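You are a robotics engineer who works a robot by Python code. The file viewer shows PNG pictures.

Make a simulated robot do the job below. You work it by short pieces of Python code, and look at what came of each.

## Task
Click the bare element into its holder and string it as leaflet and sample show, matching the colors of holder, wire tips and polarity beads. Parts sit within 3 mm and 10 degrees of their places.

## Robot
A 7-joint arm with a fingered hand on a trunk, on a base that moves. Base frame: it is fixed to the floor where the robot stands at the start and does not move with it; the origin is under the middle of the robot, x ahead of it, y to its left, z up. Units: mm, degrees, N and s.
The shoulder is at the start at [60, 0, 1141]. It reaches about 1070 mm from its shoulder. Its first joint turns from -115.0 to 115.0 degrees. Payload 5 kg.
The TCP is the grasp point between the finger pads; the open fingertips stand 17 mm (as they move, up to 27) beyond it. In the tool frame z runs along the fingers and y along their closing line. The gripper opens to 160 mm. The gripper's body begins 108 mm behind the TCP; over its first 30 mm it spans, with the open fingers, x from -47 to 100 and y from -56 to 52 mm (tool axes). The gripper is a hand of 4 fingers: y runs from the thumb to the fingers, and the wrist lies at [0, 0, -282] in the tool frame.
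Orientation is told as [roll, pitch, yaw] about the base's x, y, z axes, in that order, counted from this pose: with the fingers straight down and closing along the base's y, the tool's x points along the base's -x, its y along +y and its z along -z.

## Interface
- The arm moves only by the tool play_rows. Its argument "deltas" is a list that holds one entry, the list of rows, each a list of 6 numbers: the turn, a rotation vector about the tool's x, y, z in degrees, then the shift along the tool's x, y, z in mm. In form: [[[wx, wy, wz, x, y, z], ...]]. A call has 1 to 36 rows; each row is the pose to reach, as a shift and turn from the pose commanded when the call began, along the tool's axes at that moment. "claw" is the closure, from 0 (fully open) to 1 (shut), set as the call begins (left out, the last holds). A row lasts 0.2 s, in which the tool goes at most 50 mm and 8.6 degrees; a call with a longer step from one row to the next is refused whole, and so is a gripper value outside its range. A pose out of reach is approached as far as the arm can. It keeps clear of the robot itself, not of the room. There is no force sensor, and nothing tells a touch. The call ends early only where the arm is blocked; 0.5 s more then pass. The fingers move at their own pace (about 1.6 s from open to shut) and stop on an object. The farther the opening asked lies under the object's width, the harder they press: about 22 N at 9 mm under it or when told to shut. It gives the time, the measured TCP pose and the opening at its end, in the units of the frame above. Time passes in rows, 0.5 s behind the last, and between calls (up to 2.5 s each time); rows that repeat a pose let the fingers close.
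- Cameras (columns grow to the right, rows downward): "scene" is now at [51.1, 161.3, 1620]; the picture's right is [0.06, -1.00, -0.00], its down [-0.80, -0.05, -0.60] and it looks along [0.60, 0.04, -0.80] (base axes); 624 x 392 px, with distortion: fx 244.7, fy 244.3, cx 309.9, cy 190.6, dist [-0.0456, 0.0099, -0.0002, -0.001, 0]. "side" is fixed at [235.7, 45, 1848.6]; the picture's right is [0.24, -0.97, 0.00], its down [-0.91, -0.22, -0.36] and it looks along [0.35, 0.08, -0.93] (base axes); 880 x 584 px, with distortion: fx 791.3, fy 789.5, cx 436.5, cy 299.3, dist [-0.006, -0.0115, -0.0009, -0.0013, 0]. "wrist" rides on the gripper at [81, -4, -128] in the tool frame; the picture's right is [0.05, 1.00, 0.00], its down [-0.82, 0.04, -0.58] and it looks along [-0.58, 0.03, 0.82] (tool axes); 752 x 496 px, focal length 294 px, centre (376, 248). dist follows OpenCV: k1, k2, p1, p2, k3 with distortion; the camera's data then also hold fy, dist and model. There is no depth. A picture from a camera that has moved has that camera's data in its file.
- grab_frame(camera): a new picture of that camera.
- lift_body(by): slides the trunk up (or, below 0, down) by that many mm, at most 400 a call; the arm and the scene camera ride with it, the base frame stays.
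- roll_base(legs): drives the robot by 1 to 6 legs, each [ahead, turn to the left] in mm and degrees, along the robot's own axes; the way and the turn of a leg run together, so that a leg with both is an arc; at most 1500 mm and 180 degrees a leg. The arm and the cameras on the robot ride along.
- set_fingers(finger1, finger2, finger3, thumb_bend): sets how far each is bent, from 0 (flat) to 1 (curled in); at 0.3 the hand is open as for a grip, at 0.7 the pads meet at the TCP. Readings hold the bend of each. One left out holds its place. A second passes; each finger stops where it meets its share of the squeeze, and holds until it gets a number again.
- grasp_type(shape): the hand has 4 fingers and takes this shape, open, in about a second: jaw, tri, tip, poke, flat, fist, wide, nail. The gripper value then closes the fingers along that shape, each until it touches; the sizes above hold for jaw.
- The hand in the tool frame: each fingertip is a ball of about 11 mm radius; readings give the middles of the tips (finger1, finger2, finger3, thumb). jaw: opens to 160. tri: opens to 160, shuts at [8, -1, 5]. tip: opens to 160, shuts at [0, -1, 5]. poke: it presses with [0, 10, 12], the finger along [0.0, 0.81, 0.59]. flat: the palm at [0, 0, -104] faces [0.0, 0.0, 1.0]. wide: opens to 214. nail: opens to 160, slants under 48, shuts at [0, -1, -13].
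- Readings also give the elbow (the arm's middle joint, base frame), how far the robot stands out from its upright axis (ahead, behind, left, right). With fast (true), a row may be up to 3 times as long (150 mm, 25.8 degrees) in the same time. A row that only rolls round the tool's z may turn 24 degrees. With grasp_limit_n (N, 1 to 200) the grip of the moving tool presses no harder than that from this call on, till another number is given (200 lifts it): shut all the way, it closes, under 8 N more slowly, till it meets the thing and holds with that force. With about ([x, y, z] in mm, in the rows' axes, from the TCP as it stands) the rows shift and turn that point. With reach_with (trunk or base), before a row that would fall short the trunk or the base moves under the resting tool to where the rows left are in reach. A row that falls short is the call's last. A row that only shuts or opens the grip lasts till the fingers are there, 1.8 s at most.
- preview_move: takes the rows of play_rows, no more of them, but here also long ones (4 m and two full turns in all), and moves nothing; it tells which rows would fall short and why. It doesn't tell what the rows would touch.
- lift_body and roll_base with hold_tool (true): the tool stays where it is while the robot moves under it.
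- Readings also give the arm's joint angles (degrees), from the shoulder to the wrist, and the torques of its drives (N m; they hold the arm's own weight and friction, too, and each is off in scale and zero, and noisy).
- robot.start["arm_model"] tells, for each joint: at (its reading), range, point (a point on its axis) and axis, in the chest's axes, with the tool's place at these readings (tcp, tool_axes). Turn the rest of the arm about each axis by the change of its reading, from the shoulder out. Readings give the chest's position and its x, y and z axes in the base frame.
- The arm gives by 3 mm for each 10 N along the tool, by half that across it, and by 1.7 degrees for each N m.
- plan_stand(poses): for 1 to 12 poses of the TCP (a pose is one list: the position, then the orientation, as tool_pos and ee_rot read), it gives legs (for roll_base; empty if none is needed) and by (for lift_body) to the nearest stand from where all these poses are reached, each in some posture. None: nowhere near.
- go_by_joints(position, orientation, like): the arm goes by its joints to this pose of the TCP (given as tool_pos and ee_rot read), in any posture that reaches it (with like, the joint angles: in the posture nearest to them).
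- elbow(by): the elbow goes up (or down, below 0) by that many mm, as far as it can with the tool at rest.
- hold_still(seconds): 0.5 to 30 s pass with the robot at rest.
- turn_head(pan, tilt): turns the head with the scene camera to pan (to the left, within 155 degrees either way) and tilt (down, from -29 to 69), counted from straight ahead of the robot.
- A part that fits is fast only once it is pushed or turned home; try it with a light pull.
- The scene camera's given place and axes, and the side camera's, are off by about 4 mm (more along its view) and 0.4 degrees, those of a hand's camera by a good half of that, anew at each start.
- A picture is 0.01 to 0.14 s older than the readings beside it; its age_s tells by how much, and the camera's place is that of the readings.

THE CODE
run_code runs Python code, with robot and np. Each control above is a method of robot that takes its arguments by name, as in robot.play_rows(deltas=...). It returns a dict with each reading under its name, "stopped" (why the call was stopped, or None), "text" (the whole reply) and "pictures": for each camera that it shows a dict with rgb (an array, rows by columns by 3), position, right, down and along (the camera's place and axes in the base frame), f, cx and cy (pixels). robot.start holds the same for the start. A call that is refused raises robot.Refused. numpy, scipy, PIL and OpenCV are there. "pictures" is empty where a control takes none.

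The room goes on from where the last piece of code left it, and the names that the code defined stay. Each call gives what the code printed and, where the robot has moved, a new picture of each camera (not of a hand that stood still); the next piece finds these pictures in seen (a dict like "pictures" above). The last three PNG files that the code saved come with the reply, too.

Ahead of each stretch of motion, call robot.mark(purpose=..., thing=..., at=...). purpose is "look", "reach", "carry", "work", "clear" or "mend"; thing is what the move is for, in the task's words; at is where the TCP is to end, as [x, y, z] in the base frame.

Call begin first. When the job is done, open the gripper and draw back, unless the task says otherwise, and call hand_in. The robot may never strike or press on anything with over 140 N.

Request:
begin()

```text
The code runs in /workdir/runs/start0.
time_s: 0.0
tool_pos: [427.7, -293.3, 1056.6]
ee_rot: [-0.2, 0.0, -0.1]
grip_width: 159.8
shape: jaw
bend: [0.3, 0.3, 0.3, 0.3]
fingertips: [[30.4, 90.0, 6.7], [0.1, 90.0, 7.0], [-29.8, 89.8, 7.3], [0.1, -91.6, 3.9]]
joint angles: [54.3, 8.4, 14.7, 114.0, -20.0, 66.7, -146.9]
joint torques: [1.49, -12.42, -0.92, -8.71, 0.1, 0.11, 0.06]
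elbow: [122.2, -69.6, 1516.6]
trunk travel left (down, up): [-750.0, 240.0]
robot x, y, heading: [1.6, -2.0, 0.2]
stands out: [495.0, 301.0, 345.0, 401.0]
chest position: [24.7, -1.1, 1144.7]
chest axes: [[0.9998, 0.0002, -0.0219], [-0.0002, 1.0, 0.0], [0.0219, 0.0, 0.9998]]
head pan, tilt: [3.6, 52.0]
at 0 s; pictures: scene, wrist, side
```

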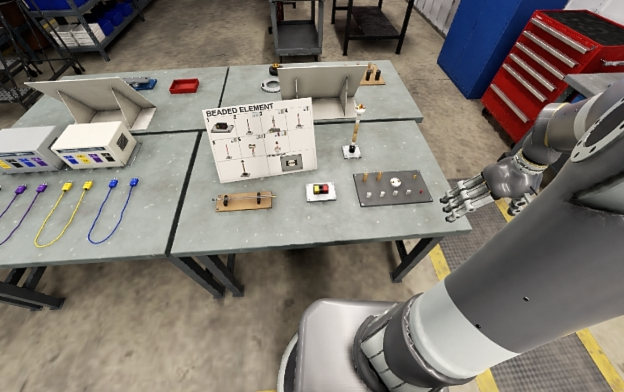

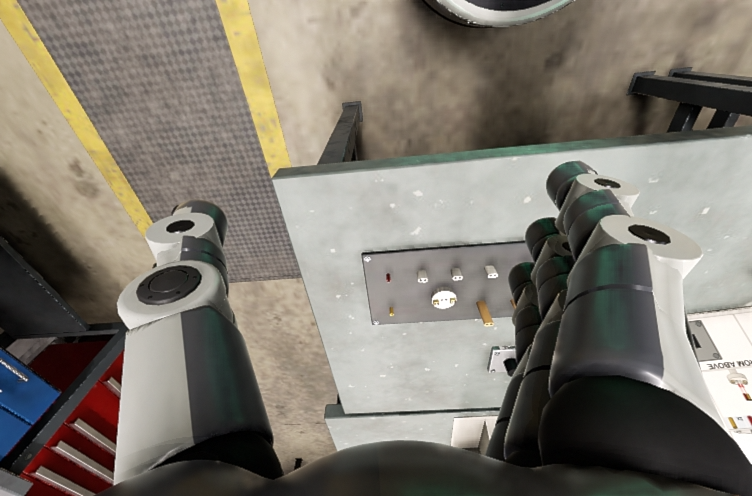

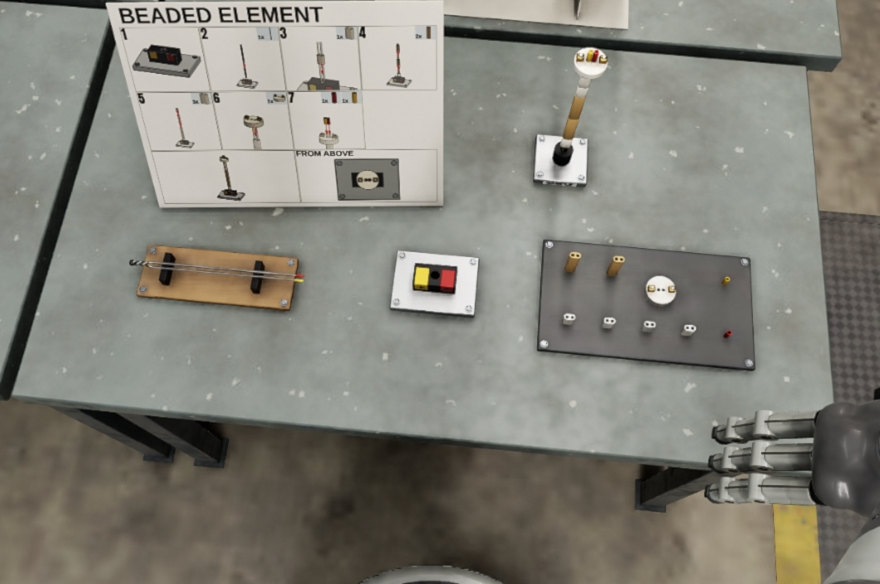

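```python
import numpy as np, cv2
from PIL import Image
print(robot.start.keys())
print(robot.start.get("arm_model"))
for k,v in robot.start['pictures'].items():
    print(k,{a:(b if a!='rgb' else b.shape) for a,b in v.items()})
def crop(img,box,s,name):
    im=Image.fromarray(img).crop(box)
    im=im.resize((im.width*s,im.height*s),Image.LANCZOS); im.save(name)
side=robot.start['pictures']['side']['rgb']
crop(side,(100,0,460,215),4,'a.png')
crop(side,(510,30,780,380),4,'b.png')
crop(side,(120,225,500,330),4,'c.png')
```

```text
dict_keys(['stopped', 'text', 'time_s', 'tool_pos', 'ee_rot', 'grip_width', 'shape', 'bend', 'fingertips', 'joint angles', 'joint torques', 'elbow', 'trunk travel left (down, up)', 'robot x, y, heading', 'stands out', 'chest position', 'chest axes', 'head pan, tilt', 'pictures', 'arm_model'])
{'at': [54.28, 8.43, 14.69, 113.95, -19.97, 66.66, -146.89], 'range': [[-112.0, 112.0], [-18.0, 155.0], [-147.0, 147.0], [2.0, 147.0], [-164.0, 164.0], [-164.0, 164.0], [-172.0, 172.0]], 'point': [[37.2, 0.0, -103.4], [35.0, 0.0, -3.4], [42.5, -13.8, 111.6], [90.1, -70.9, 375.0], [189.7, -151.5, 343.8], [370.3, -292.2, 205.7], [373.3, -292.4, 135.8]], 'axis': [[0.0219, 0.0, -0.9998], [0.8116, 0.5839, 0.0178], [0.0639, -0.1191, 0.9908], [0.6379, 0.7684, 0.0512], [0.6754, -0.5263, -0.5166], [0.7476, 0.4698, -0.4695], [0.0437, -0.0032, -0.999]], 'slides': [False, False, False, False, False, False, False], 'tcp': [382.6, -293.1, -75.7], 'tool_axes': [[-0.999, 0.0023, -0.0437], [0.0024, 1.0, -0.0031], [0.0437, -0.0032, -0.999]]}
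scene {'position': array([  51.1,  161.3, 1620. ]), 'right': array([ 0.0629, -0.998 , -0.0014]), 'down': array([-0.8003, -0.0496, -0.5976]), 'along': array([ 0.5963,  0.0387, -0.8018]), 'f': 244.7, 'cx': 309.9, 'cy': 190.6, 'fy': 244.3, 'dist': array([-0.0456,  0.0099, -0.0002, -0.001 ,  0.    ]), 'model': 'radial', 'age_s': 0.026, 'rgb': (392, 624, 3)}
wrist {'position': array([ 347.6, -297.1, 1183.8]), 'right': array([-0.0496,  0.9988, -0.0027]), 'down': array([0.816 , 0.0421, 0.5765]), 'along': array([ 0.5759,  0.0263, -0.8171]), 'f': 294.2, 'cx': 376.0, 'cy': 248.0, 'age_s': 0.029, 'rgb': (496, 752, 3)}
side {'position': array([ 235.7,   45. , 1848.6]), 'right': array([ 0.2368, -0.9716,  0.    ]), 'down': array([-0.9071, -0.2211, -0.358 ]), 'along': array([ 0.3478,  0.0848, -0.9337]), 'f': 791.3, 'cx': 436.5, 'cy': 299.3, 'fy': 789.5, 'dist': array([-0.006 , -0.0115, -0.0009, -0.0013,  0.    ]), 'model': 'radial', 'age_s': 0.023, 'rgb': (584, 880, 3)}
at 0 s; pictures: a.png, b.png, c.png
```

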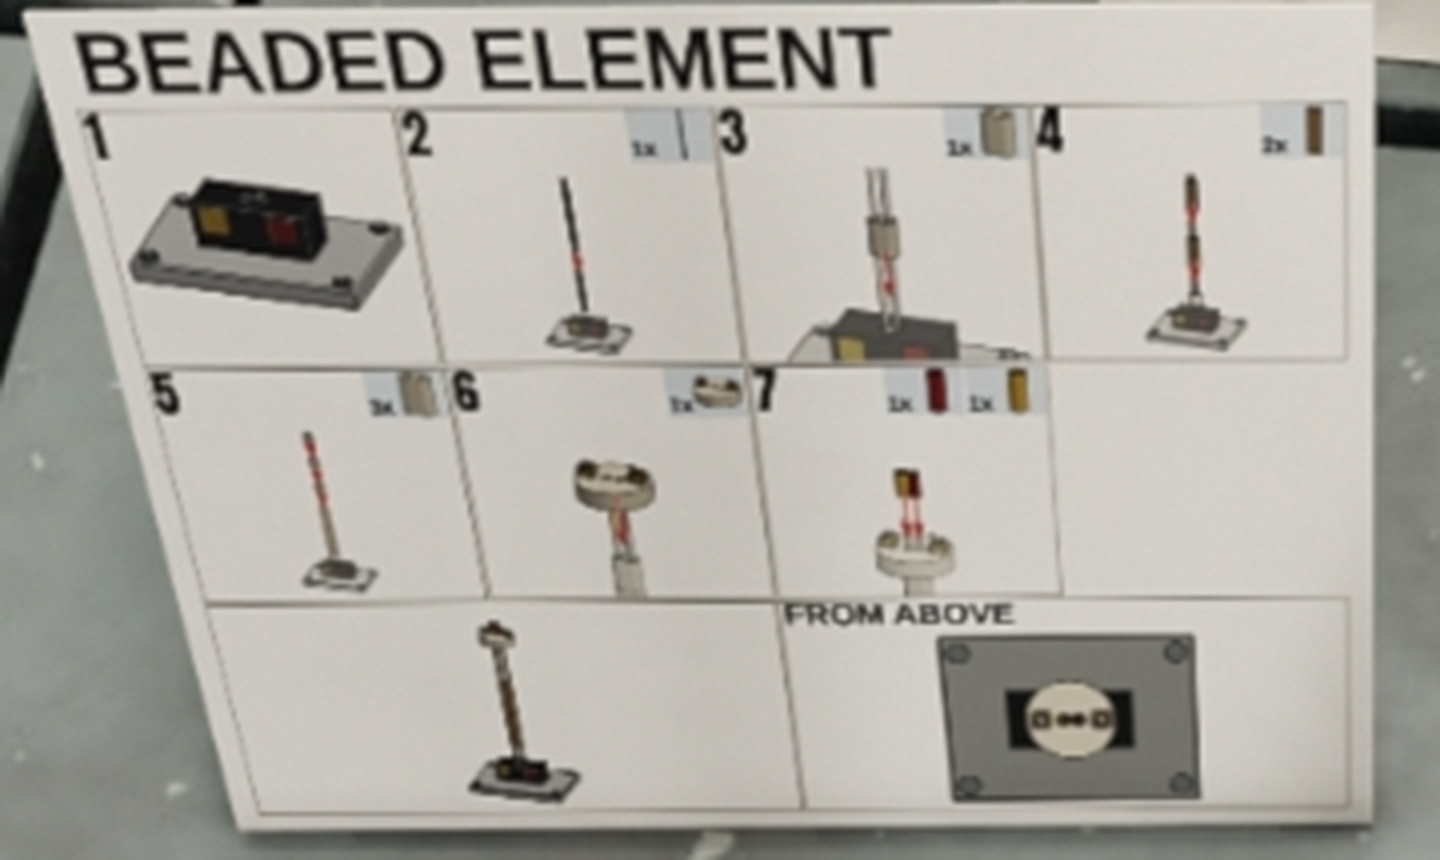

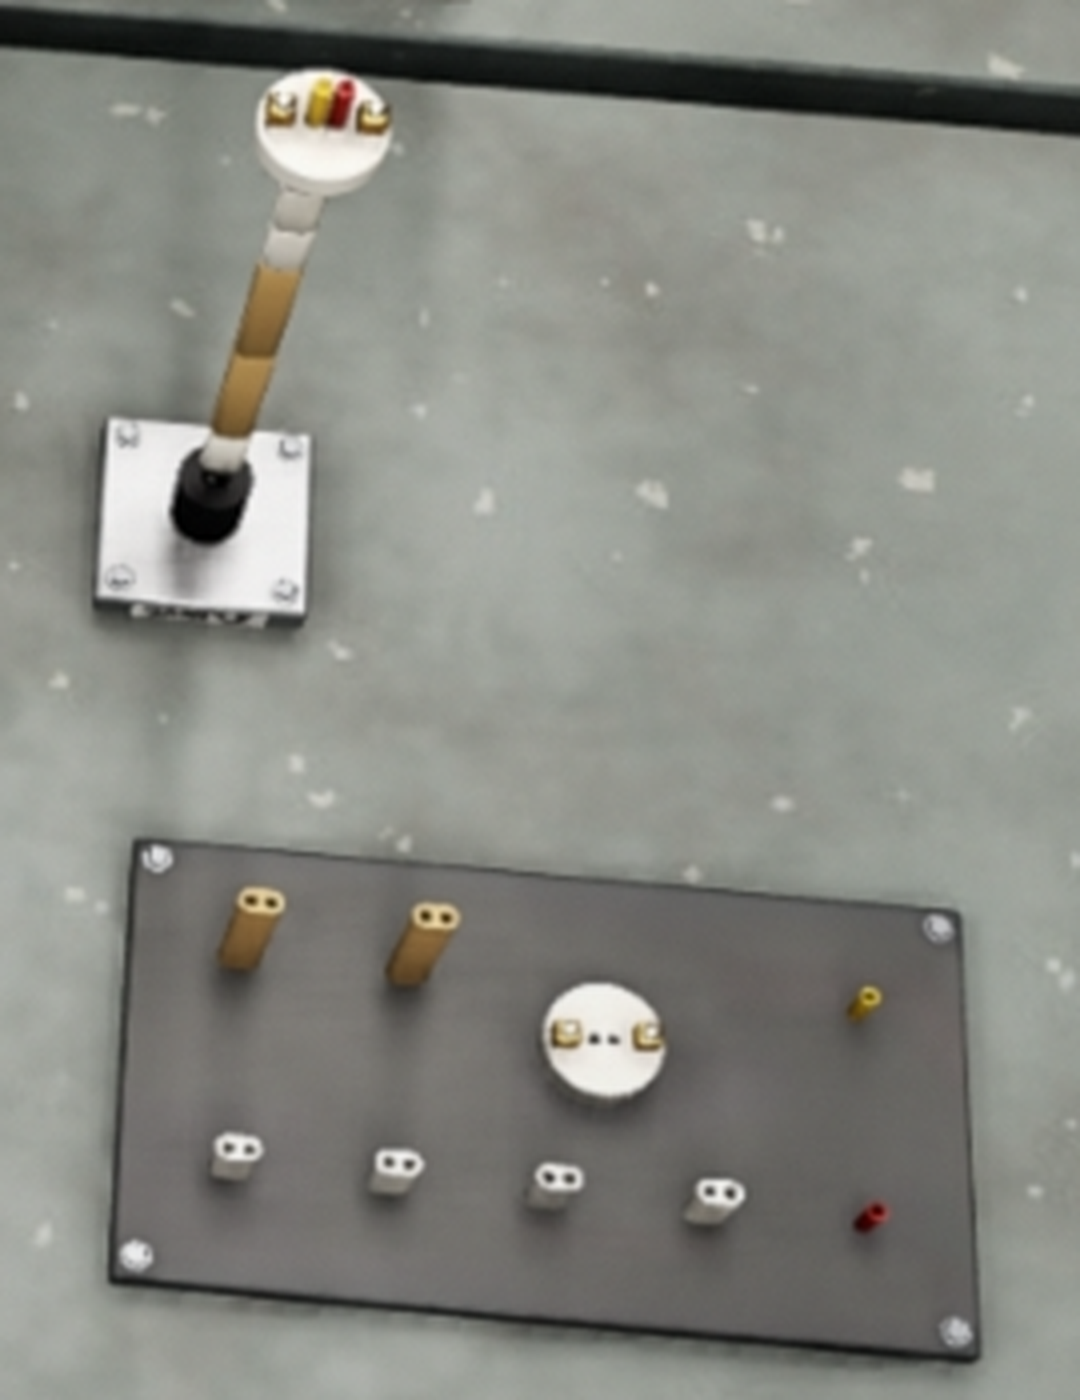

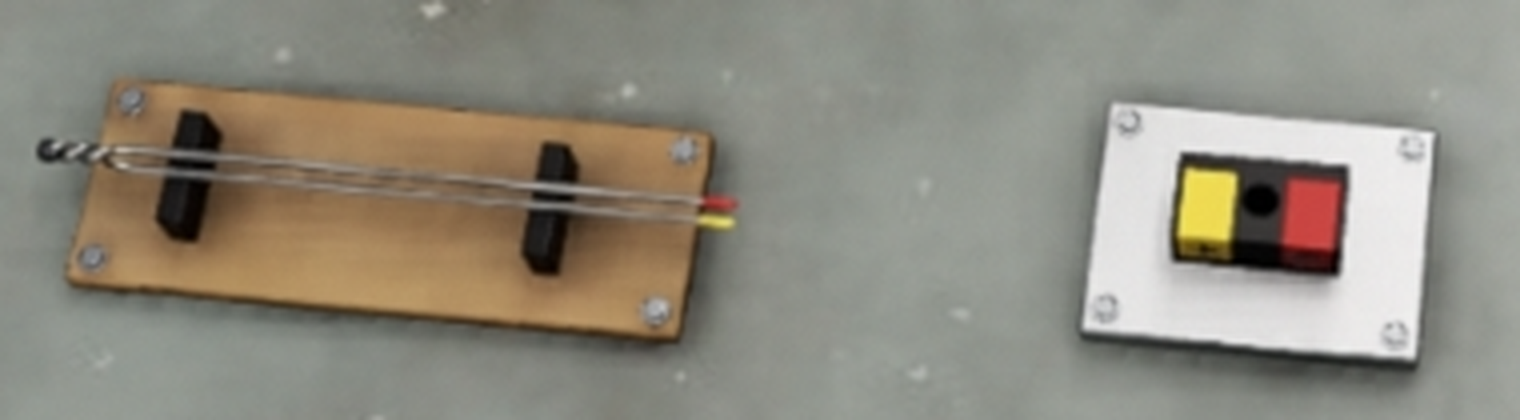

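```python
import time
def grab(cam,n=1):
    fs=[robot.grab_frame(camera=cam) for _ in range(n)]
    p=dict(fs[-1]['pictures'][cam])
    p['rgb']=np.mean([f['pictures'][cam]['rgb'].astype(np.float32) for f in fs],0).round().astype(np.uint8)
    p['r']=fs[-1]
    return p
S0=grab('side',6); H0=grab('scene',6); W0=grab('wrist',6)
print(S0['r']['text'])
def crop(img,box,s,name,grid=0,interp=Image.BICUBIC):
    from PIL import ImageDraw
    im=Image.fromarray(img).crop(box)
    im=im.resize((im.width*s,im.height*s),interp)
    if grid:
        d=ImageDraw.Draw(im)
        for x in range((box[0]//grid+1)*grid,box[2],grid):
            X=(x-box[0]+0.5)*s; d.line([(X,0),(X,8)],fill=(0,255,255)); d.text((X+2,8),str(x),fill=(0,255,255))
        for y in range((box[1]//grid+1)*grid,box[3],grid):
            Y=(y-box[1]+0.5)*s; d.line([(0,Y),(8,Y)],fill=(0,255,255)); d.text((10,Y-4),str(y),fill=(0,255,255))
    im.save(name)
crop(H0['rgb'],(195,90,445,225),6,'a.png',10)
crop(W0['rgb'],(350,230,540,385),7,'b.png',10)
crop(S0['rgb'],(120,235,315,320),8,'c.png',10)
```

```text
taken
at 0 s; pictures: a.png, b.png, c.png
```

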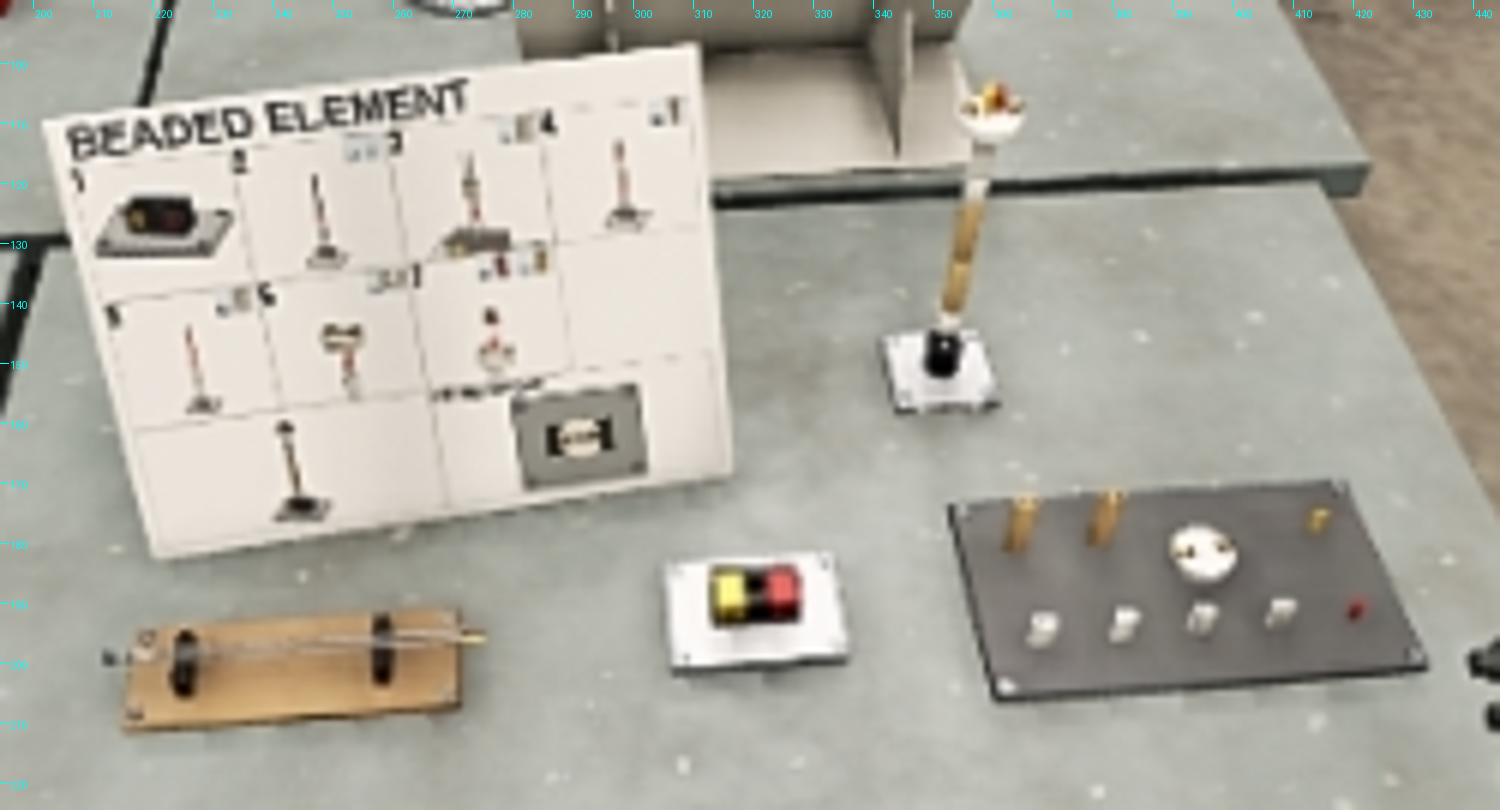

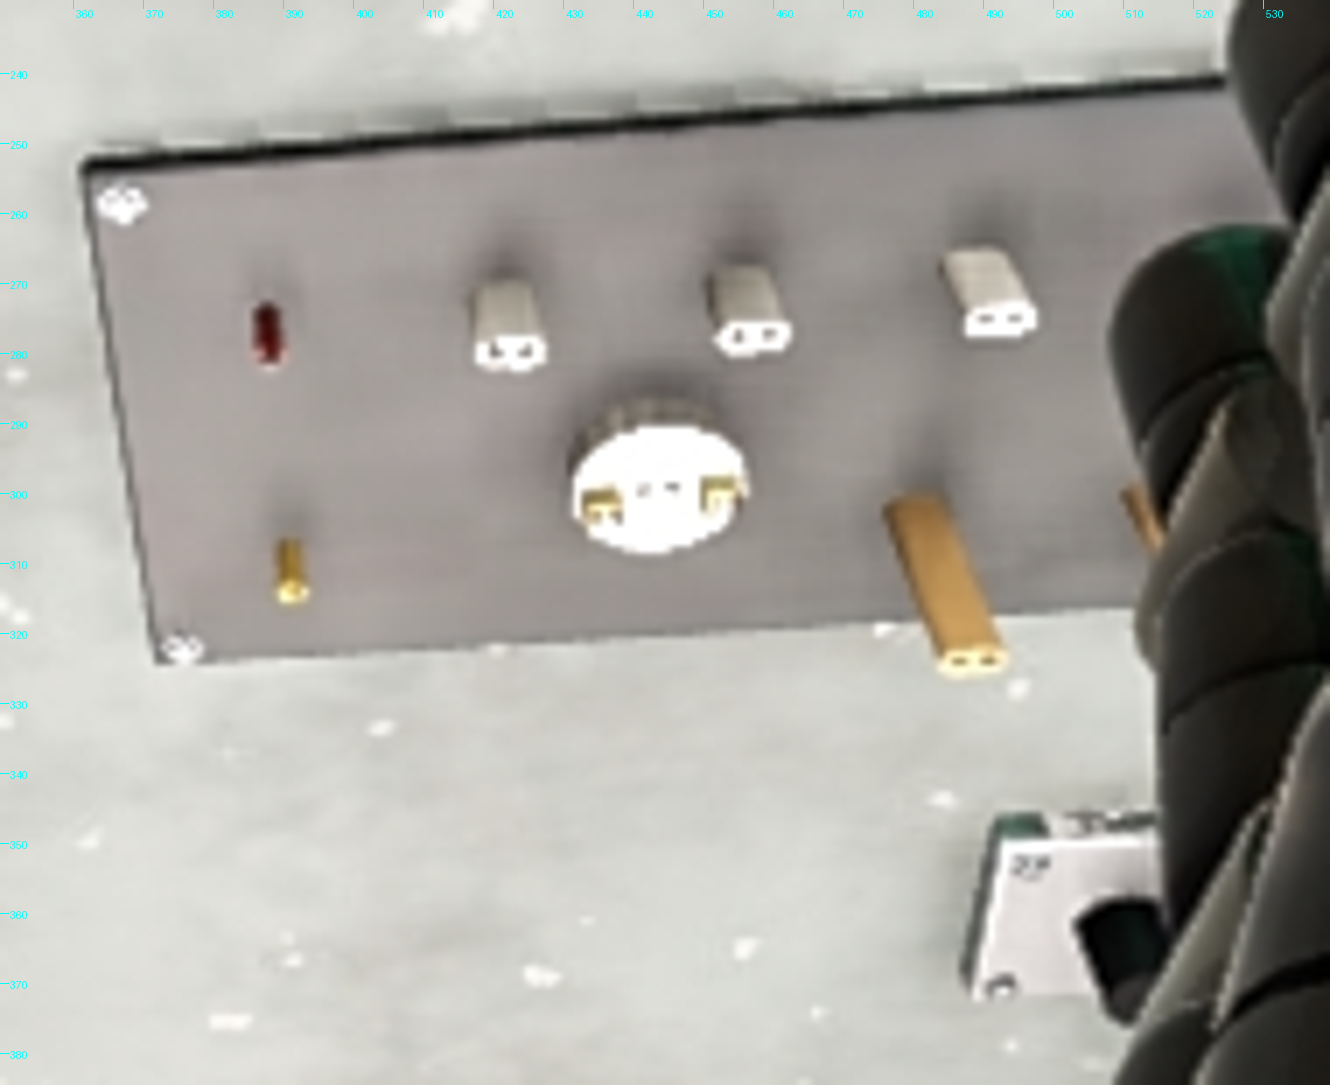

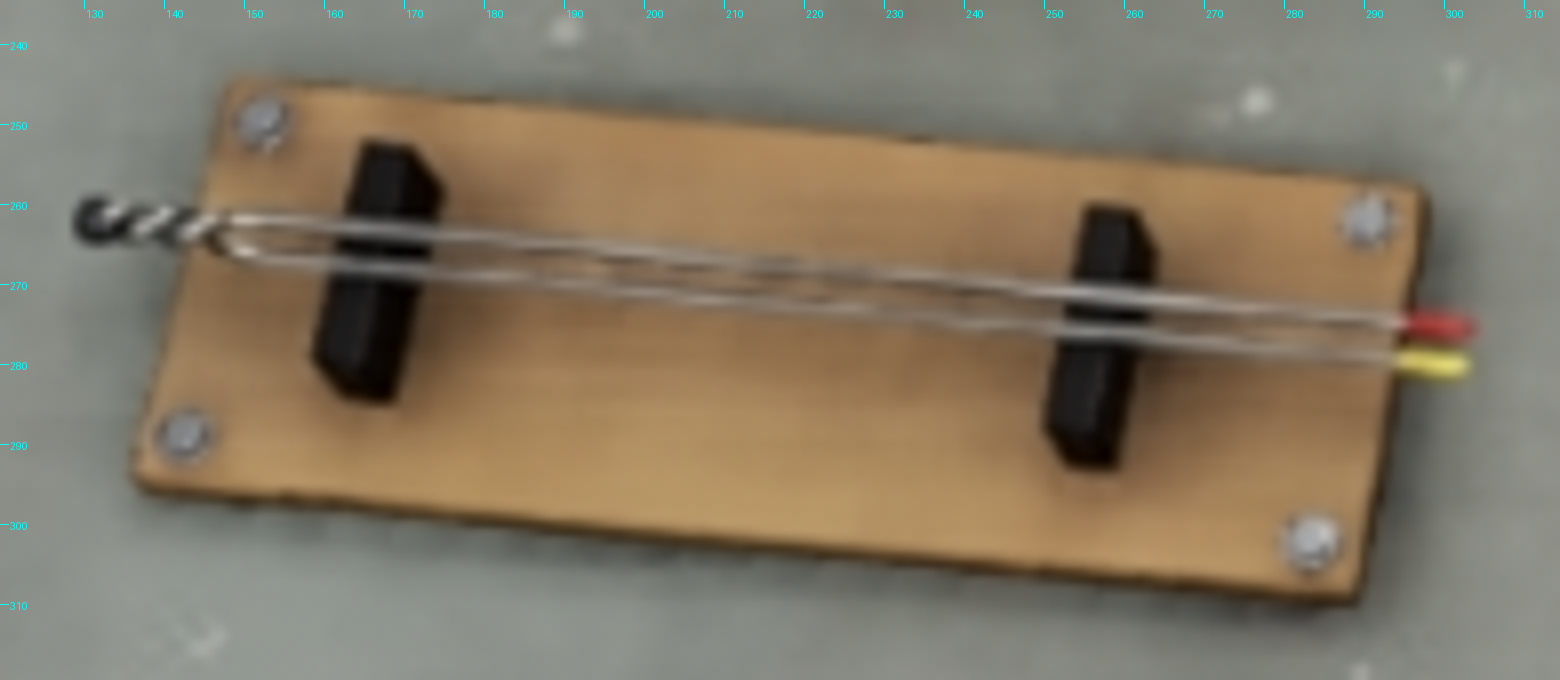

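```python
crop(S0['rgb'],(380,240,490,325),12,'a.png',10)
crop(S0['rgb'],(530,230,765,378),6,'b.png',10)
crop(S0['rgb'],(525,40,620,195),9,'c.png',10)
```

```text
at 0 s; pictures: a.png, b.png, c.png
```

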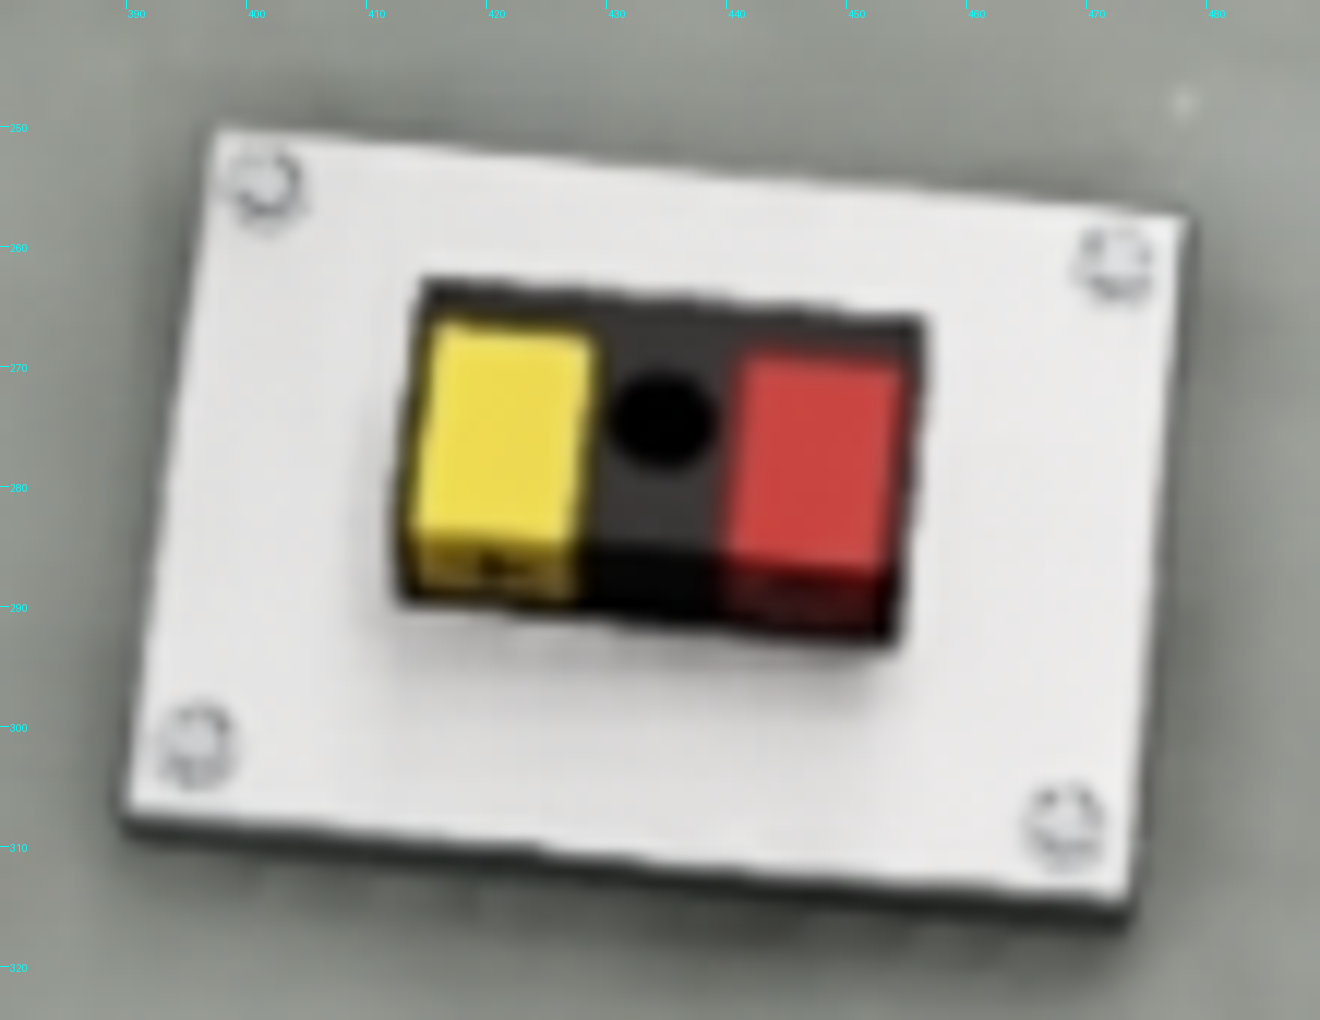

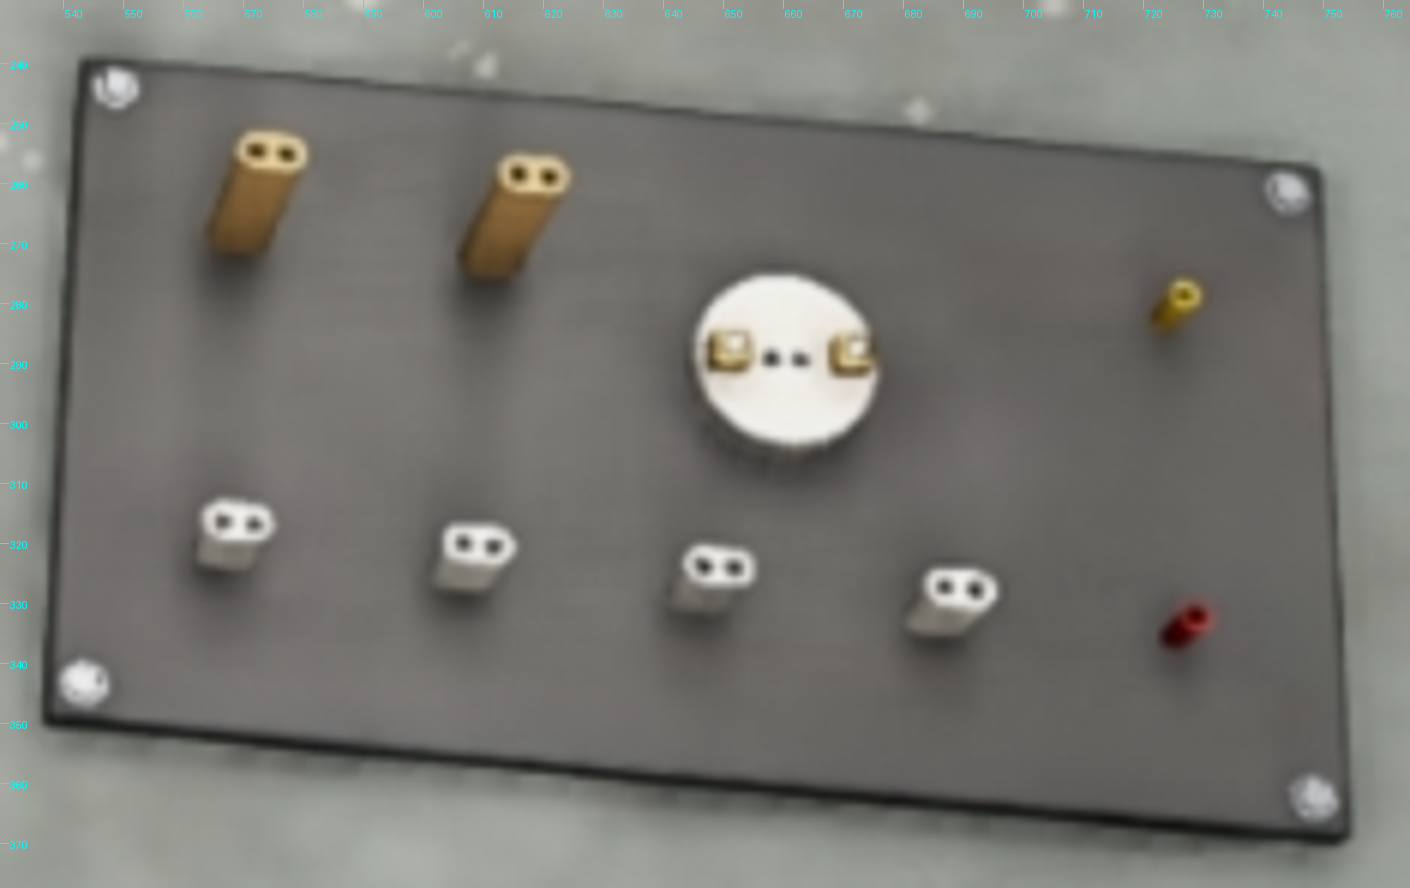

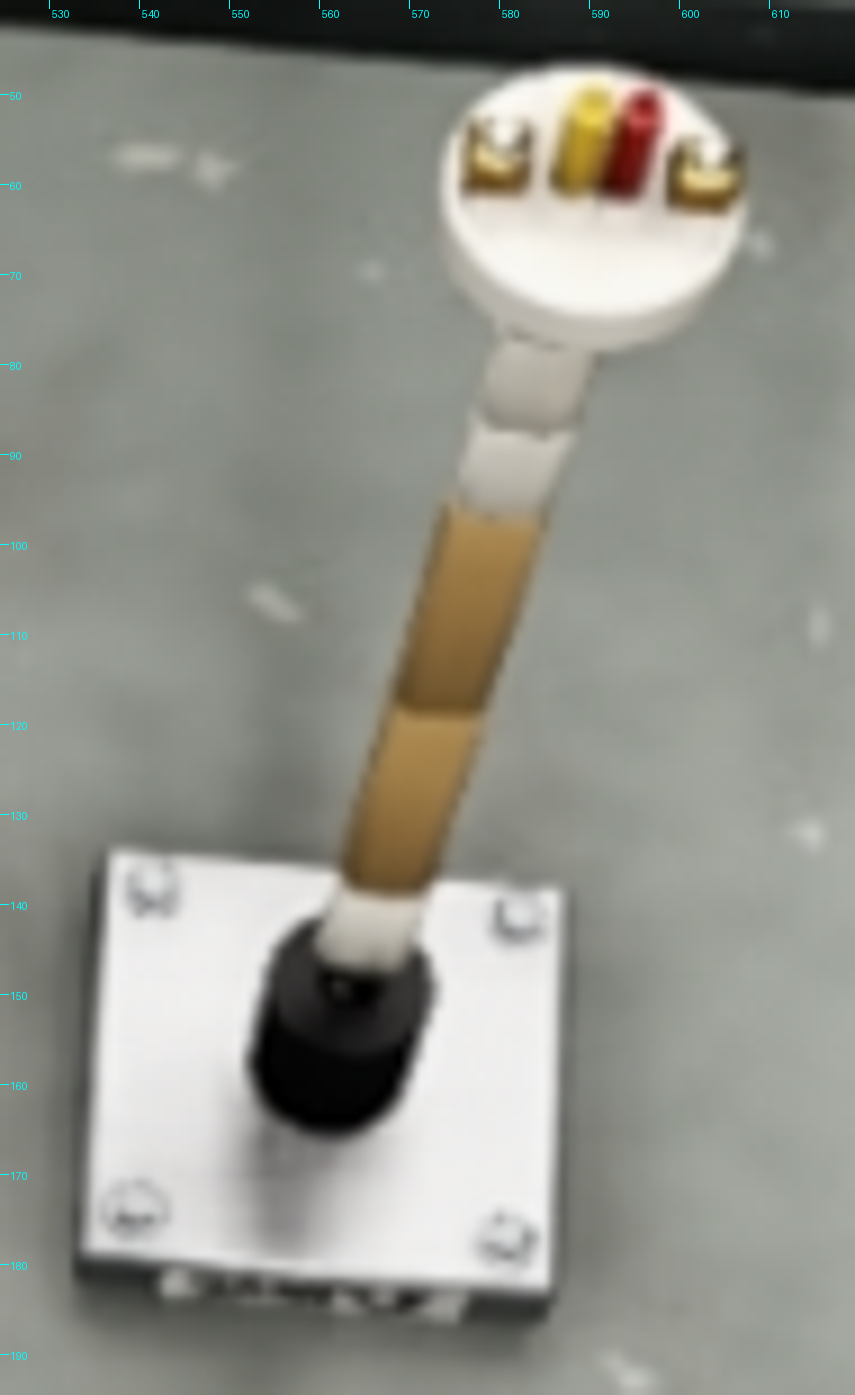

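```python
from scipy.spatial.transform import Rotation as Rot
from scipy.optimize import least_squares
np.set_printoptions(precision=2,suppress=True,linewidth=160)
def camR(p):
    R=np.array([p['right'],p['down'],p['along']],float).T
    u,_,vt=np.linalg.svd(R); return u@vt
def Kd(p):
    return np.array([[p['f'],0,p['cx']],[0,p.get('fy',p['f']),p['cy']],[0,0,1.]]), np.array(p.get('dist',np.zeros(5)),float)
def ray(p,uv):
    K,d=Kd(p)
    n=cv2.undistortPoints(np.array([[uv]],float),K,d)[0,0]
    v=camR(p)@np.array([n[0],n[1],1]); return np.array(p['position'],float),v/np.linalg.norm(v)
def proj(p,X):
    K,d=Kd(p); X=np.atleast_2d(np.array(X,float))
    c=(X-p['position'])@camR(p)
    o,_=cv2.projectPoints(c,np.zeros(3),np.zeros(3),K,d); o=o[:,0]
    return o[0] if len(o)==1 else o
def onz(p,uv,z):
    o,v=ray(p,uv); return o+v*(z-o[2])/v[2]
def tri(*obs):
    A=np.zeros((3,3));b=np.zeros(3)
    for p,uv in obs:
        o,v=ray(p,uv); M=np.eye(3)-np.outer(v,v);A+=M;b+=M@o
    X=np.linalg.solve(A,b)
    return X,[np.round(proj(p,X)-uv,1) for p,uv in obs]
def cp(X,Y,box,s): return (X/s+box[0]-0.5,Y/s+box[1]-0.5)
sb=lambda X,Y:cp(X,Y,(530,230),6)
wb=lambda X,Y:cp(X,Y,(350,230),7)
hb=lambda X,Y:cp(X,Y,(195,90),6)
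sh=lambda X,Y:cp(X,Y,(380,240),12)
se=lambda X,Y:cp(X,Y,(120,235),8)
ss=lambda X,Y:cp(X,Y,(525,40),9)
P={
'scrRN':[(S0,sb(1313,797)),(W0,wb(121,203)),(H0,hb(1415,656))],
'scrRF':[(S0,sb(1287,191)),(W0,wb(182,650)),(H0,hb(1338,487))],
'w4':[(S0,sb(960,588)),(W0,wb(511,352)),(H0,hb(1283,605))],
'w3':[(S0,sb(719,566)),(W0,wb(753,335)),(H0,hb(1204,611))],
'w2':[(S0,sb(479,545)),(W0,wb(1000,318)),(H0,hb(1127,615))],
't2':[(S0,sb(534,175)),(W0,wb(973,660)),(H0,hb(1111,496))],
'disc':[(S0,sb(786,359)),(W0,wb(659,488)),(H0,hb(1203,551))],
'yel':[(S0,sb(1184,294)),(W0,wb(292,593)),(H0,hb(1321,514))],
'red':[(S0,sb(1197,616)),(W0,wb(269,355)),(H0,hb(1358,606))],
'hole':[(S0,sh(662,421)),(H0,hb(755,583))],
'hLN':[(S0,sh(127,810)),(H0,hb(672,668))],
'hRN':[(S0,sh(1130,900)),(H0,hb(848,657))],
'ball':[(S0,se(98,221)),(H0,hb(110,658))],
'ytip':[(S0,se(1468,365)),(H0,hb(486,638))],
'eLN':[(S0,se(184,436)),(H0,hb(136,714))],
'sdisc':[(S0,ss(594,190)),(H0,hb(992,107))],
'sLN':[(S0,ss(83,1250)),(H0,hb(897,406))],
}
for k,o in P.items():
    print(k,*tri(*o), tri(*o[:2])[0])
```

```text
scrRN [ 639.84 -297.42  803.68] [array([-1. , -2.9]), array([0.8, 1.4]), array([0.9, 1.4])] [ 635.33 -298.6   805.77]
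scrRF [ 791.94 -275.59  803.9 ] [array([-1.1, -3.3]), array([0.8, 0.6]), array([1. , 1.2])] [ 785.34 -276.99  807.69]
w4 [ 663.53 -205.84  822.99] [array([-1.9, -3.2]), array([0.5, 1.1]), array([1.1, 1.3])] [ 657.82 -207.95  826.9 ]
w3 [ 655.47 -150.95  822.94] [array([-2.2, -3. ]), array([0.3, 1.1]), array([1.1, 1.3])] [ 650.   -153.65  826.89]
w2 [646.27 -96.61 825.44] [array([-2. , -2.8]), array([0.3, 1.6]), array([0.9, 1.4])] [641.61 -99.37 827.68]
t2 [727.92 -89.32 853.73] [array([-2.6, -3.4]), array([0.4, 0.9]), array([1.2, 1.2])] [721.7  -92.96 857.5 ]
disc [ 713.9  -160.62  815.09] [array([-2. , -3.1]), array([0.3, 1.3]), array([1. , 1.4])] [ 708.15 -163.09  818.19]
yel [ 750.94 -249.52  819.39] [array([-1.4, -3.2]), array([0.6, 0.8]), array([0.9, 1.2])] [ 744.86 -251.1   822.9 ]
red [ 672.19 -261.41  816.39] [array([-2. , -3.1]), array([0.5, 0.7]), array([1.1, 1.1])] [ 665.96 -262.85  821.92]
hole [645.84 152.75 846.64] [array([-3.7, -2.3]), array([1.4, 0.6])] [645.84 152.75 846.64]
hLN [596.51 204.88 813.97] [array([-3.6, -2.2]), array([1.4, 0.6])] [596.51 204.88 813.97]
hRN [614.37  88.59 811.43] [array([-3.2, -2.2]), array([1.3, 0.6])] [614.37  88.59 811.43]
ball [566.22 568.78 837.66] [array([-4.2, -1.4]), array([1.5, 0.4])] [566.22 568.78 837.66]
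ytip [597.82 327.7  836.73] [array([-3.1, -1.6]), array([1.1, 0.4])] [597.82 327.7  836.73]
eLN [538.31 550.16 815.43] [array([-4.2, -1.4]), array([1.5, 0.4])] [538.31 550.16 815.43]
sdisc [ 877.7    14.98 1059.33] [array([-4.6, -2.9]), array([1.6, 0.6])] [ 877.7    14.98 1059.33]
sLN [842.6   50.57 819.4 ] [array([-3.9, -2.5]), array([1.4, 0.6])] [842.6   50.57 819.4 ]
at 0 s; pictures: none, as the robot has not moved
```

```python
print('table edge',[onz(S0,uv,800) for uv in [(14,397),(400,428),(700,456),(830,400),(806,68)]])
sl=lambda X,Y:cp(X,Y,(100,0),4)
for nm,o in {'TL':[(S0,sl(24,12)),(H0,hb(42,121))],'TR':[(S0,sl(1374,4)),(H0,hb(697,43))],'BL':[(S0,sl(241,830)),(H0,hb(153,558))],'BR':[(S0,sl(1372,823)),(H0,hb(732,472))]}.items():
    print(nm,*tri(*o))
print('holder corners',[onz(S0,sh(*p),810) for p in [(216,130),(1188,216),(1130,900),(127,810)]])
print('tray corners',[onz(S0,sb(*p),805) for p in [(82,62),(1320,168),(1347,832),(47,715)]])
print('elem',[onz(S0,se(*p),835) for p in [(98,221),(240,219),(240,256),(1475,329),(1468,365)]])
AM=robot.start['arm_model']
q0=np.array(AM['at']); AX=np.array(AM['axis']); AX/=np.linalg.norm(AX,axis=1)[:,None]; PT=np.array(AM['point']); RNG=np.array(AM['range'])
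def fk(q,chest=np.array([24.7,-1.1,1144.7]),CA=np.array(robot.start['chest axes']).T):
    R=np.eye(3);t=np.zeros(3);pts=[]
    for i in range(7):
        pts.append(chest+CA@(R@PT[i]+t))
        Ri=Rot.from_rotvec(AX[i]*np.radians(q[i]-q0[i])).as_matrix()
        t=R@(PT[i]-Ri@PT[i])+t; R=R@Ri
    p=chest+CA@(R@np.array(AM['tcp'])+t)
    return p,CA@R@np.array(AM['tool_axes']).T,np.array(pts)
R0=np.diag([-1.,1,-1])
def rpy2R(e): return Rot.from_euler('xyz',e,degrees=True).as_matrix()@R0
def R2rpy(R): return Rot.from_matrix(R@R0.T).as_euler('xyz',degrees=True)
p,R,pts=fk(q0); print(p,R2rpy(R)); print(pts)
phi=np.radians(8.5)
EX=np.array([np.cos(phi),np.sin(phi),0]);EY=np.array([-np.sin(phi),np.cos(phi),0]);EZ=np.array([0,0,1.])
def Rgr(a,b,t):
    n=np.cross(a,b);t=np.radians(t)
    z=-n*np.cos(t)-a*np.sin(t); return np.array([np.cross(b,z),b,z]).T
for t in (45,55,60):
    poses=[[585,450,835,*R2rpy(Rgr(-EY,EX,t))],[645,150,930,*R2rpy(Rgr(EZ,-EY,t))],[645,150,1000,*R2rpy(Rgr(EZ,-EY,t))]]
    poses+=[[x,y,z,0,0,-81.5] for x,y,z in [(750,-250,825),(645,150,1110),(635,-45,825),(670,-260,825)]]
    poses=[[float(v) for v in p] for p in poses]
    r=robot.plan_stand(poses=poses); print(t,np.array(poses[:2]),r['text'])
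```

```text
table edge [array([352.09, 663.06, 800.  ]), array([435.41, 143.85, 800.  ]), array([ 492.69, -251.03,  800.  ]), array([ 610.06, -414.15,  800.  ]), array([1153.72, -342.22,  800.  ])]
TL [ 810.5   611.35 1072.  ] [array([-5.6, -2.1]), array([1.8, 0.6])]
TR [ 907.63  206.57 1078.02] [array([-4.9, -2.8]), array([1.6, 0.7])]
BL [666.09 573.99 816.14] [array([-4.8, -1.7]), array([1.7, 0.5])]
BR [765.88 171.75 821.36] [array([-4.4, -2.6]), array([1.6, 0.6])]
holder corners [array([682.81, 211.77, 810.  ]), array([699.41,  96.  , 810.  ]), array([612.75,  83.52, 810.  ]), array([595.96, 199.72, 810.  ])]
tray corners [array([751.43,  10.93, 805.  ]), array([ 794.42, -284.54,  805.  ]), array([ 628.95, -307.11,  805.  ]), array([586.34, -12.79, 805.  ])]
elem [array([566.52, 563.66, 835.  ]), array([572.77, 539.7 , 835.  ]), array([566.14, 537.14, 835.  ]), array([603.95, 324.11, 835.  ]), array([597.18, 323.29, 835.  ])]
[ 405.62 -294.12 1060.64] [-0.18 -1.25 -0.12]
[[  59.63   -1.09 1040.51]
 [  59.62   -1.09 1140.53]
 [  69.64  -14.89 1255.35]
 [ 123.01  -71.98 1517.65]
 [ 221.92 -152.56 1484.28]
 [ 399.49 -293.23 1342.25]
 [ 400.96 -293.43 1272.3 ]]
45 [[ 585.   450.   835.    -0.    45.   -81.5]
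 [ 645.   150.   930.     0.   -45.  -171.5]] legs: [[225.0, 0.0]]
by: 0.0
55 [[ 585.   450.   835.     0.    55.   -81.5]
 [ 645.   150.   930.     0.   -35.  -171.5]] legs: [[150.0, 0.0]]
by: 0.0
60 [[ 585.   450.   835.     0.    60.   -81.5]
 [ 645.   150.   930.     0.   -30.  -171.5]] legs: [[150.0, 0.0]]
by: 0.0
at 0 s; pictures: scene, wrist, side
```

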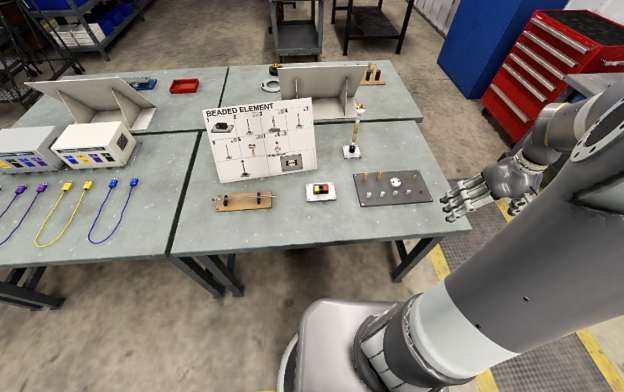

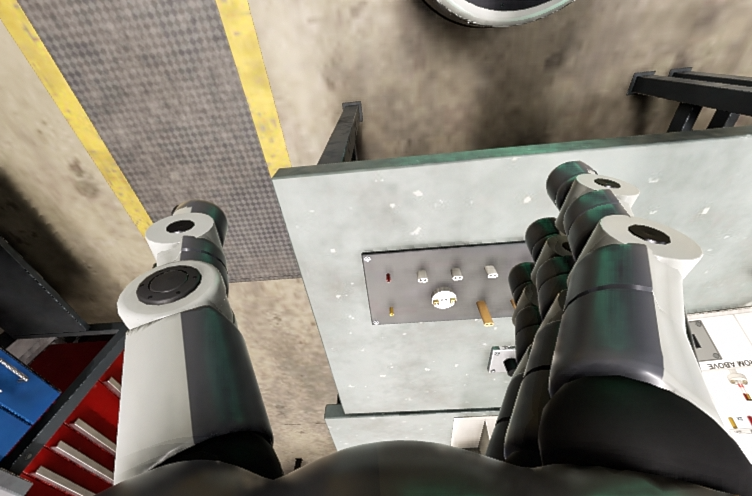

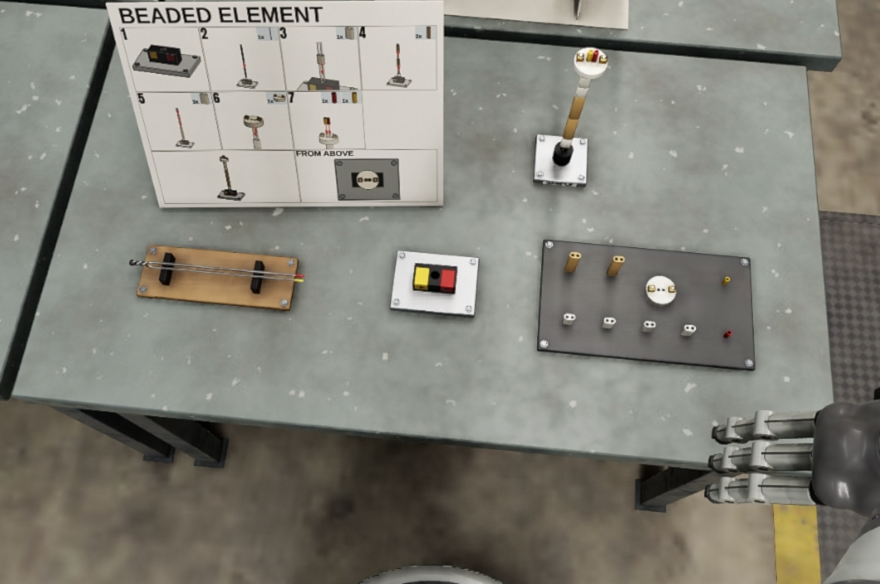

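```python
LEAN=Rot.from_euler('y',1.25,degrees=True).as_matrix()
def fk2(q,dx=0,dz=0,dy=0):
    p,R,pts=fk(q); o=np.array([dx,dy,dz+5.])
    return LEAN@p+o,LEAN@R,pts@LEAN.T+o
def ik(p,R,q,dx=0,dz=0,dy=0):
    qs=q.copy()
    def f(x):
        pp,RR,_=fk2(x,dx,dz,dy)
        return np.r_[pp-p,5*np.degrees(Rot.from_matrix(RR@R.T).as_rotvec()),0.02*(x-qs)]
    s=least_squares(f,np.clip(q,RNG[:,0]+.1,RNG[:,1]-.1),bounds=(RNG[:,0],RNG[:,1]))
    return s.x,np.linalg.norm(s.fun[:6])
def interp(p0,Ra,p1,Rb,n):
    w=Rot.from_matrix(Ra.T@Rb).as_rotvec()
    return [(p0+(p1-p0)*s,Ra@Rot.from_rotvec(w*s).as_matrix()) for s in np.linspace(0,1,n+1)[1:]]
RB=rpy2R([0,0,-81.5])
for dx,t in [(170,55),(200,50),(230,45),(230,50)]:
    q=q0.copy(); p,R,_=fk2(q,dx)
    print('dx',dx,'t',t)
    for pp,RR in [([585,430,900],Rgr(-EY,EX,t)),([585,440,835],Rgr(-EY,EX,t)),([585,430,930],Rgr(-EY,EX,t)),([645,150,1010],Rgr(EZ,-EY,t)),([645,150,945],Rgr(EZ,-EY,t)),([700,50,1050],Rgr(EZ,-EY,t+10)),([635,-45,825],RB),([645,150,1100],RB),([750,-250,825],RB)]:
        pp=np.array(pp,float);em=0
        for a,b in interp(p,R,pp,RR,8):
            q,e=ik(a,b,q,dx);em=max(em,e)
        p,R=pp,RR
        print('  ',pp,q.round(0),round(em,1),fk2(q,dx)[2][3].round(0))
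```

```text
dx 170 t 55
   [585. 430. 900.] [  8.  46.  41. 126.  78.  29. -79.] 0.0 [ 558.  -15. 1387.]
   [585. 440. 835.] [  5.  57.  39. 122.  87.  26. -92.] 0.0 [ 599.   -8. 1324.]
   [585. 430. 930.] [  8.  40.  41. 127.  75.  32. -73.] 0.0 [ 535.  -11. 1414.]
   [ 645.  150. 1010.] [-24.  32.  -9.  95. -25. 106.  61.] 0.0 [ 479.   90. 1448.]
   [645. 150. 945.] [-24.  37.  -8.  97. -20.  97.  64.] 0.0 [ 505.  102. 1423.]
   [ 700.   50. 1050.] [-17.  26. -13.  94. -28. 102.  53.] 0.0 [ 459.   50. 1471.]
   [635. -45. 825.] [ 14.  27.   8. 133. -16.  22. -11.] 0.0 [ 469.  -46. 1465.]
   [ 645.  150. 1100.] [ -1.   1.  21. 116. -21.  73.  -7.] 0.0 [ 305.   14. 1529.]
   [ 750. -250.  825.] [ 31.  42.   6. 101. -17.  42. -41.] 0.0 [ 507. -147. 1401.]
dx 200 t 50
   [585. 430. 900.] [  4.  41.  41. 130.  86.  25. -79.] 0.0 [ 567.    6. 1412.]
   [585. 440. 835.] [ -1.  51.  36. 126.  98.  25. -97.] 0.0 [ 609.   27. 1357.]
   [585. 430. 930.] [  3.  35.  41. 130.  79.  28. -70.] 0.0 [ 538.   10. 1438.]
   [ 645.  150. 1010.] [-25.  32.  -8.  97. -26. 109.  59.] 0.0 [ 508.   93. 1448.]
   [645. 150. 945.] [-25.  38.  -9.  99. -21. 100.  62.] 0.0 [ 536.  105. 1421.]
   [ 700.   50. 1050.] [-18.  26. -13.  96. -30. 106.  51.] 0.0 [ 487.   52. 1472.]
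   [635. -45. 825.] [ 14.  25.   8. 138. -16.  19. -10.] 0.0 [ 487.  -45. 1473.]
   [ 645.  150. 1100.] [  0.  -3.  22. 120. -19.  73.  -7.] 0.0 [ 306.   14. 1532.]
   [ 750. -250.  825.] [ 33.  39.   6. 107. -15.  39. -42.] 0.0 [ 524. -146. 1414.]
dx 230 t 45
   [585. 430. 900.] [ -2.  35.  39. 133.  92.  22. -77.] 0.0 [ 569.   32. 1436.]
   [585. 440. 835.] [-10.  45.  31. 130. 107.  25. -98.] 0.0 [ 607.   70. 1390.]
   [585. 430. 930.] [ -2.  29.  39. 133.  83.  24. -66.] 0.0 [ 537.   33. 1461.]
   [ 645.  150. 1010.] [-26.  32.  -9. 100. -27. 113.  57.] 0.0 [ 537.   98. 1447.]
   [645. 150. 945.] [-26.  38.  -9. 101. -21. 103.  60.] 0.0 [ 566.  112. 1418.]
   [ 700.   50. 1050.] [-19.  25. -14.  99. -32. 110.  49.] 0.0 [ 515.   56. 1472.]
   [635. -45. 825.] [ 14.  23.   7. 142. -15.  16. -10.] 0.0 [ 506.  -43. 1480.]
   [ 645.  150. 1100.] [  0.  -8.  23. 124. -17.  73.  -7.] 0.0 [ 306.   15. 1532.]
   [ 750. -250.  825.] [ 33.  37.   4. 112. -13.  35. -44.] 0.0 [ 542. -143. 1425.]
dx 230 t 50
   [585. 430. 900.] [ -1.  38.  37. 134.  96.  28. -88.] 0.0 [ 581.   27. 1426.]
   [585. 440. 835.] [  -7.   48.   31.  130.  106.   31. -104.] 0.0 [ 623.   57. 1373.]
   [585. 430. 930.] [  0.  32.  39. 135.  89.  29. -78.] 0.0 [ 554.   23. 1450.]
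   [ 645.  150. 1010.] [-24.  28.  -6. 103. -25. 106.  62.] 0.0 [ 521.   85. 1462.]
   [645. 150. 945.] [-24.  34.  -7. 105. -20.  96.  65.] 0.0 [ 551.   99. 1436.]
   [ 700.   50. 1050.] [-17.  22. -12. 102. -29. 103.  54.] 0.0 [ 495.   45. 1486.]
   [635. -45. 825.] [ 15.  23.   8. 142. -16.  16.  -9.] 0.0 [ 505.  -45. 1480.]
   [ 645.  150. 1100.] [  2.  -8.  24. 124. -17.  73.  -8.] 0.0 [ 305.   16. 1532.]
   [ 750. -250.  825.] [ 34.  37.   5. 112. -14.  35. -43.] 0.0 [ 541. -145. 1425.]
at 0 s; pictures: none, as the robot has not moved
```

```python
robot.mark(purpose="reach",thing="bare element",at=[593,-293,1057])
r=robot.roll_base(legs=[[165,0]]); print(r['text'])
r=robot.grasp_type(shape='tip'); print(r['text'])
last=r
```

```text
time_s: 1.7
tool_pos: [597.7, -292.8, 1055.5]
ee_rot: [-0.2, 0.1, -0.1]
grip_width: 159.8
shape: jaw
bend: [0.3, 0.3, 0.3, 0.3]
fingertips: [[30.4, 90.0, 6.7], [0.1, 90.0, 7.0], [-29.8, 89.8, 7.3], [0.1, -91.6, 3.9]]
joint angles: [53.4, 9.9, 15.2, 112.5, -21.2, 67.3, -145.2]
joint torques: [1.22, -13.13, -0.96, -9.7, -0.07, 0.03, 0.09]
elbow: [297.2, -78.3, 1517.3]
trunk travel left (down, up): [-750.0, 240.0]
robot x, y, heading: [172.1, 3.0, -0.2]
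stands out: [497.0, 302.0, 345.0, 400.0]
chest position: [184.8, -0.5, 1143.3]
chest axes: [[0.9999, -0.0001, -0.013], [0.0001, 1.0, -0.0003], [0.013, 0.0003, 0.9999]]
head pan, tilt: [3.6, 52.0]
time_s: 2.6
tool_pos: [597.4, -292.5, 1055.3]
ee_rot: [-0.2, 0.1, -0.2]
grip_width: 159.8
shape: tip
bend: [0.03, 0.3, 0.03, 0.26]
fingertips: [[30.5, 121.9, -11.7], [0.1, 90.0, 7.0], [-29.7, 122.3, -11.9], [-0.2, -92.6, 4.2]]
joint angles: [53.3, 10.0, 15.2, 112.5, -21.2, 67.2, -145.1]
joint torques: [1.08, -12.95, -1.28, -8.99, 0.18, 0.21, 0.06]
elbow: [297.2, -78.3, 1517.3]
trunk travel left (down, up): [-750.0, 240.0]
robot x, y, heading: [171.7, 3.0, -0.2]
stands out: [496.0, 302.0, 345.0, 400.0]
chest position: [183.4, 0.2, 1144.2]
chest axes: [[0.9999, -0.0002, -0.0126], [0.0002, 1.0, -0.0004], [0.0126, 0.0004, 0.9999]]
head pan, tilt: [3.6, 52.0]
at 3 s; pictures: scene, wrist, side
```

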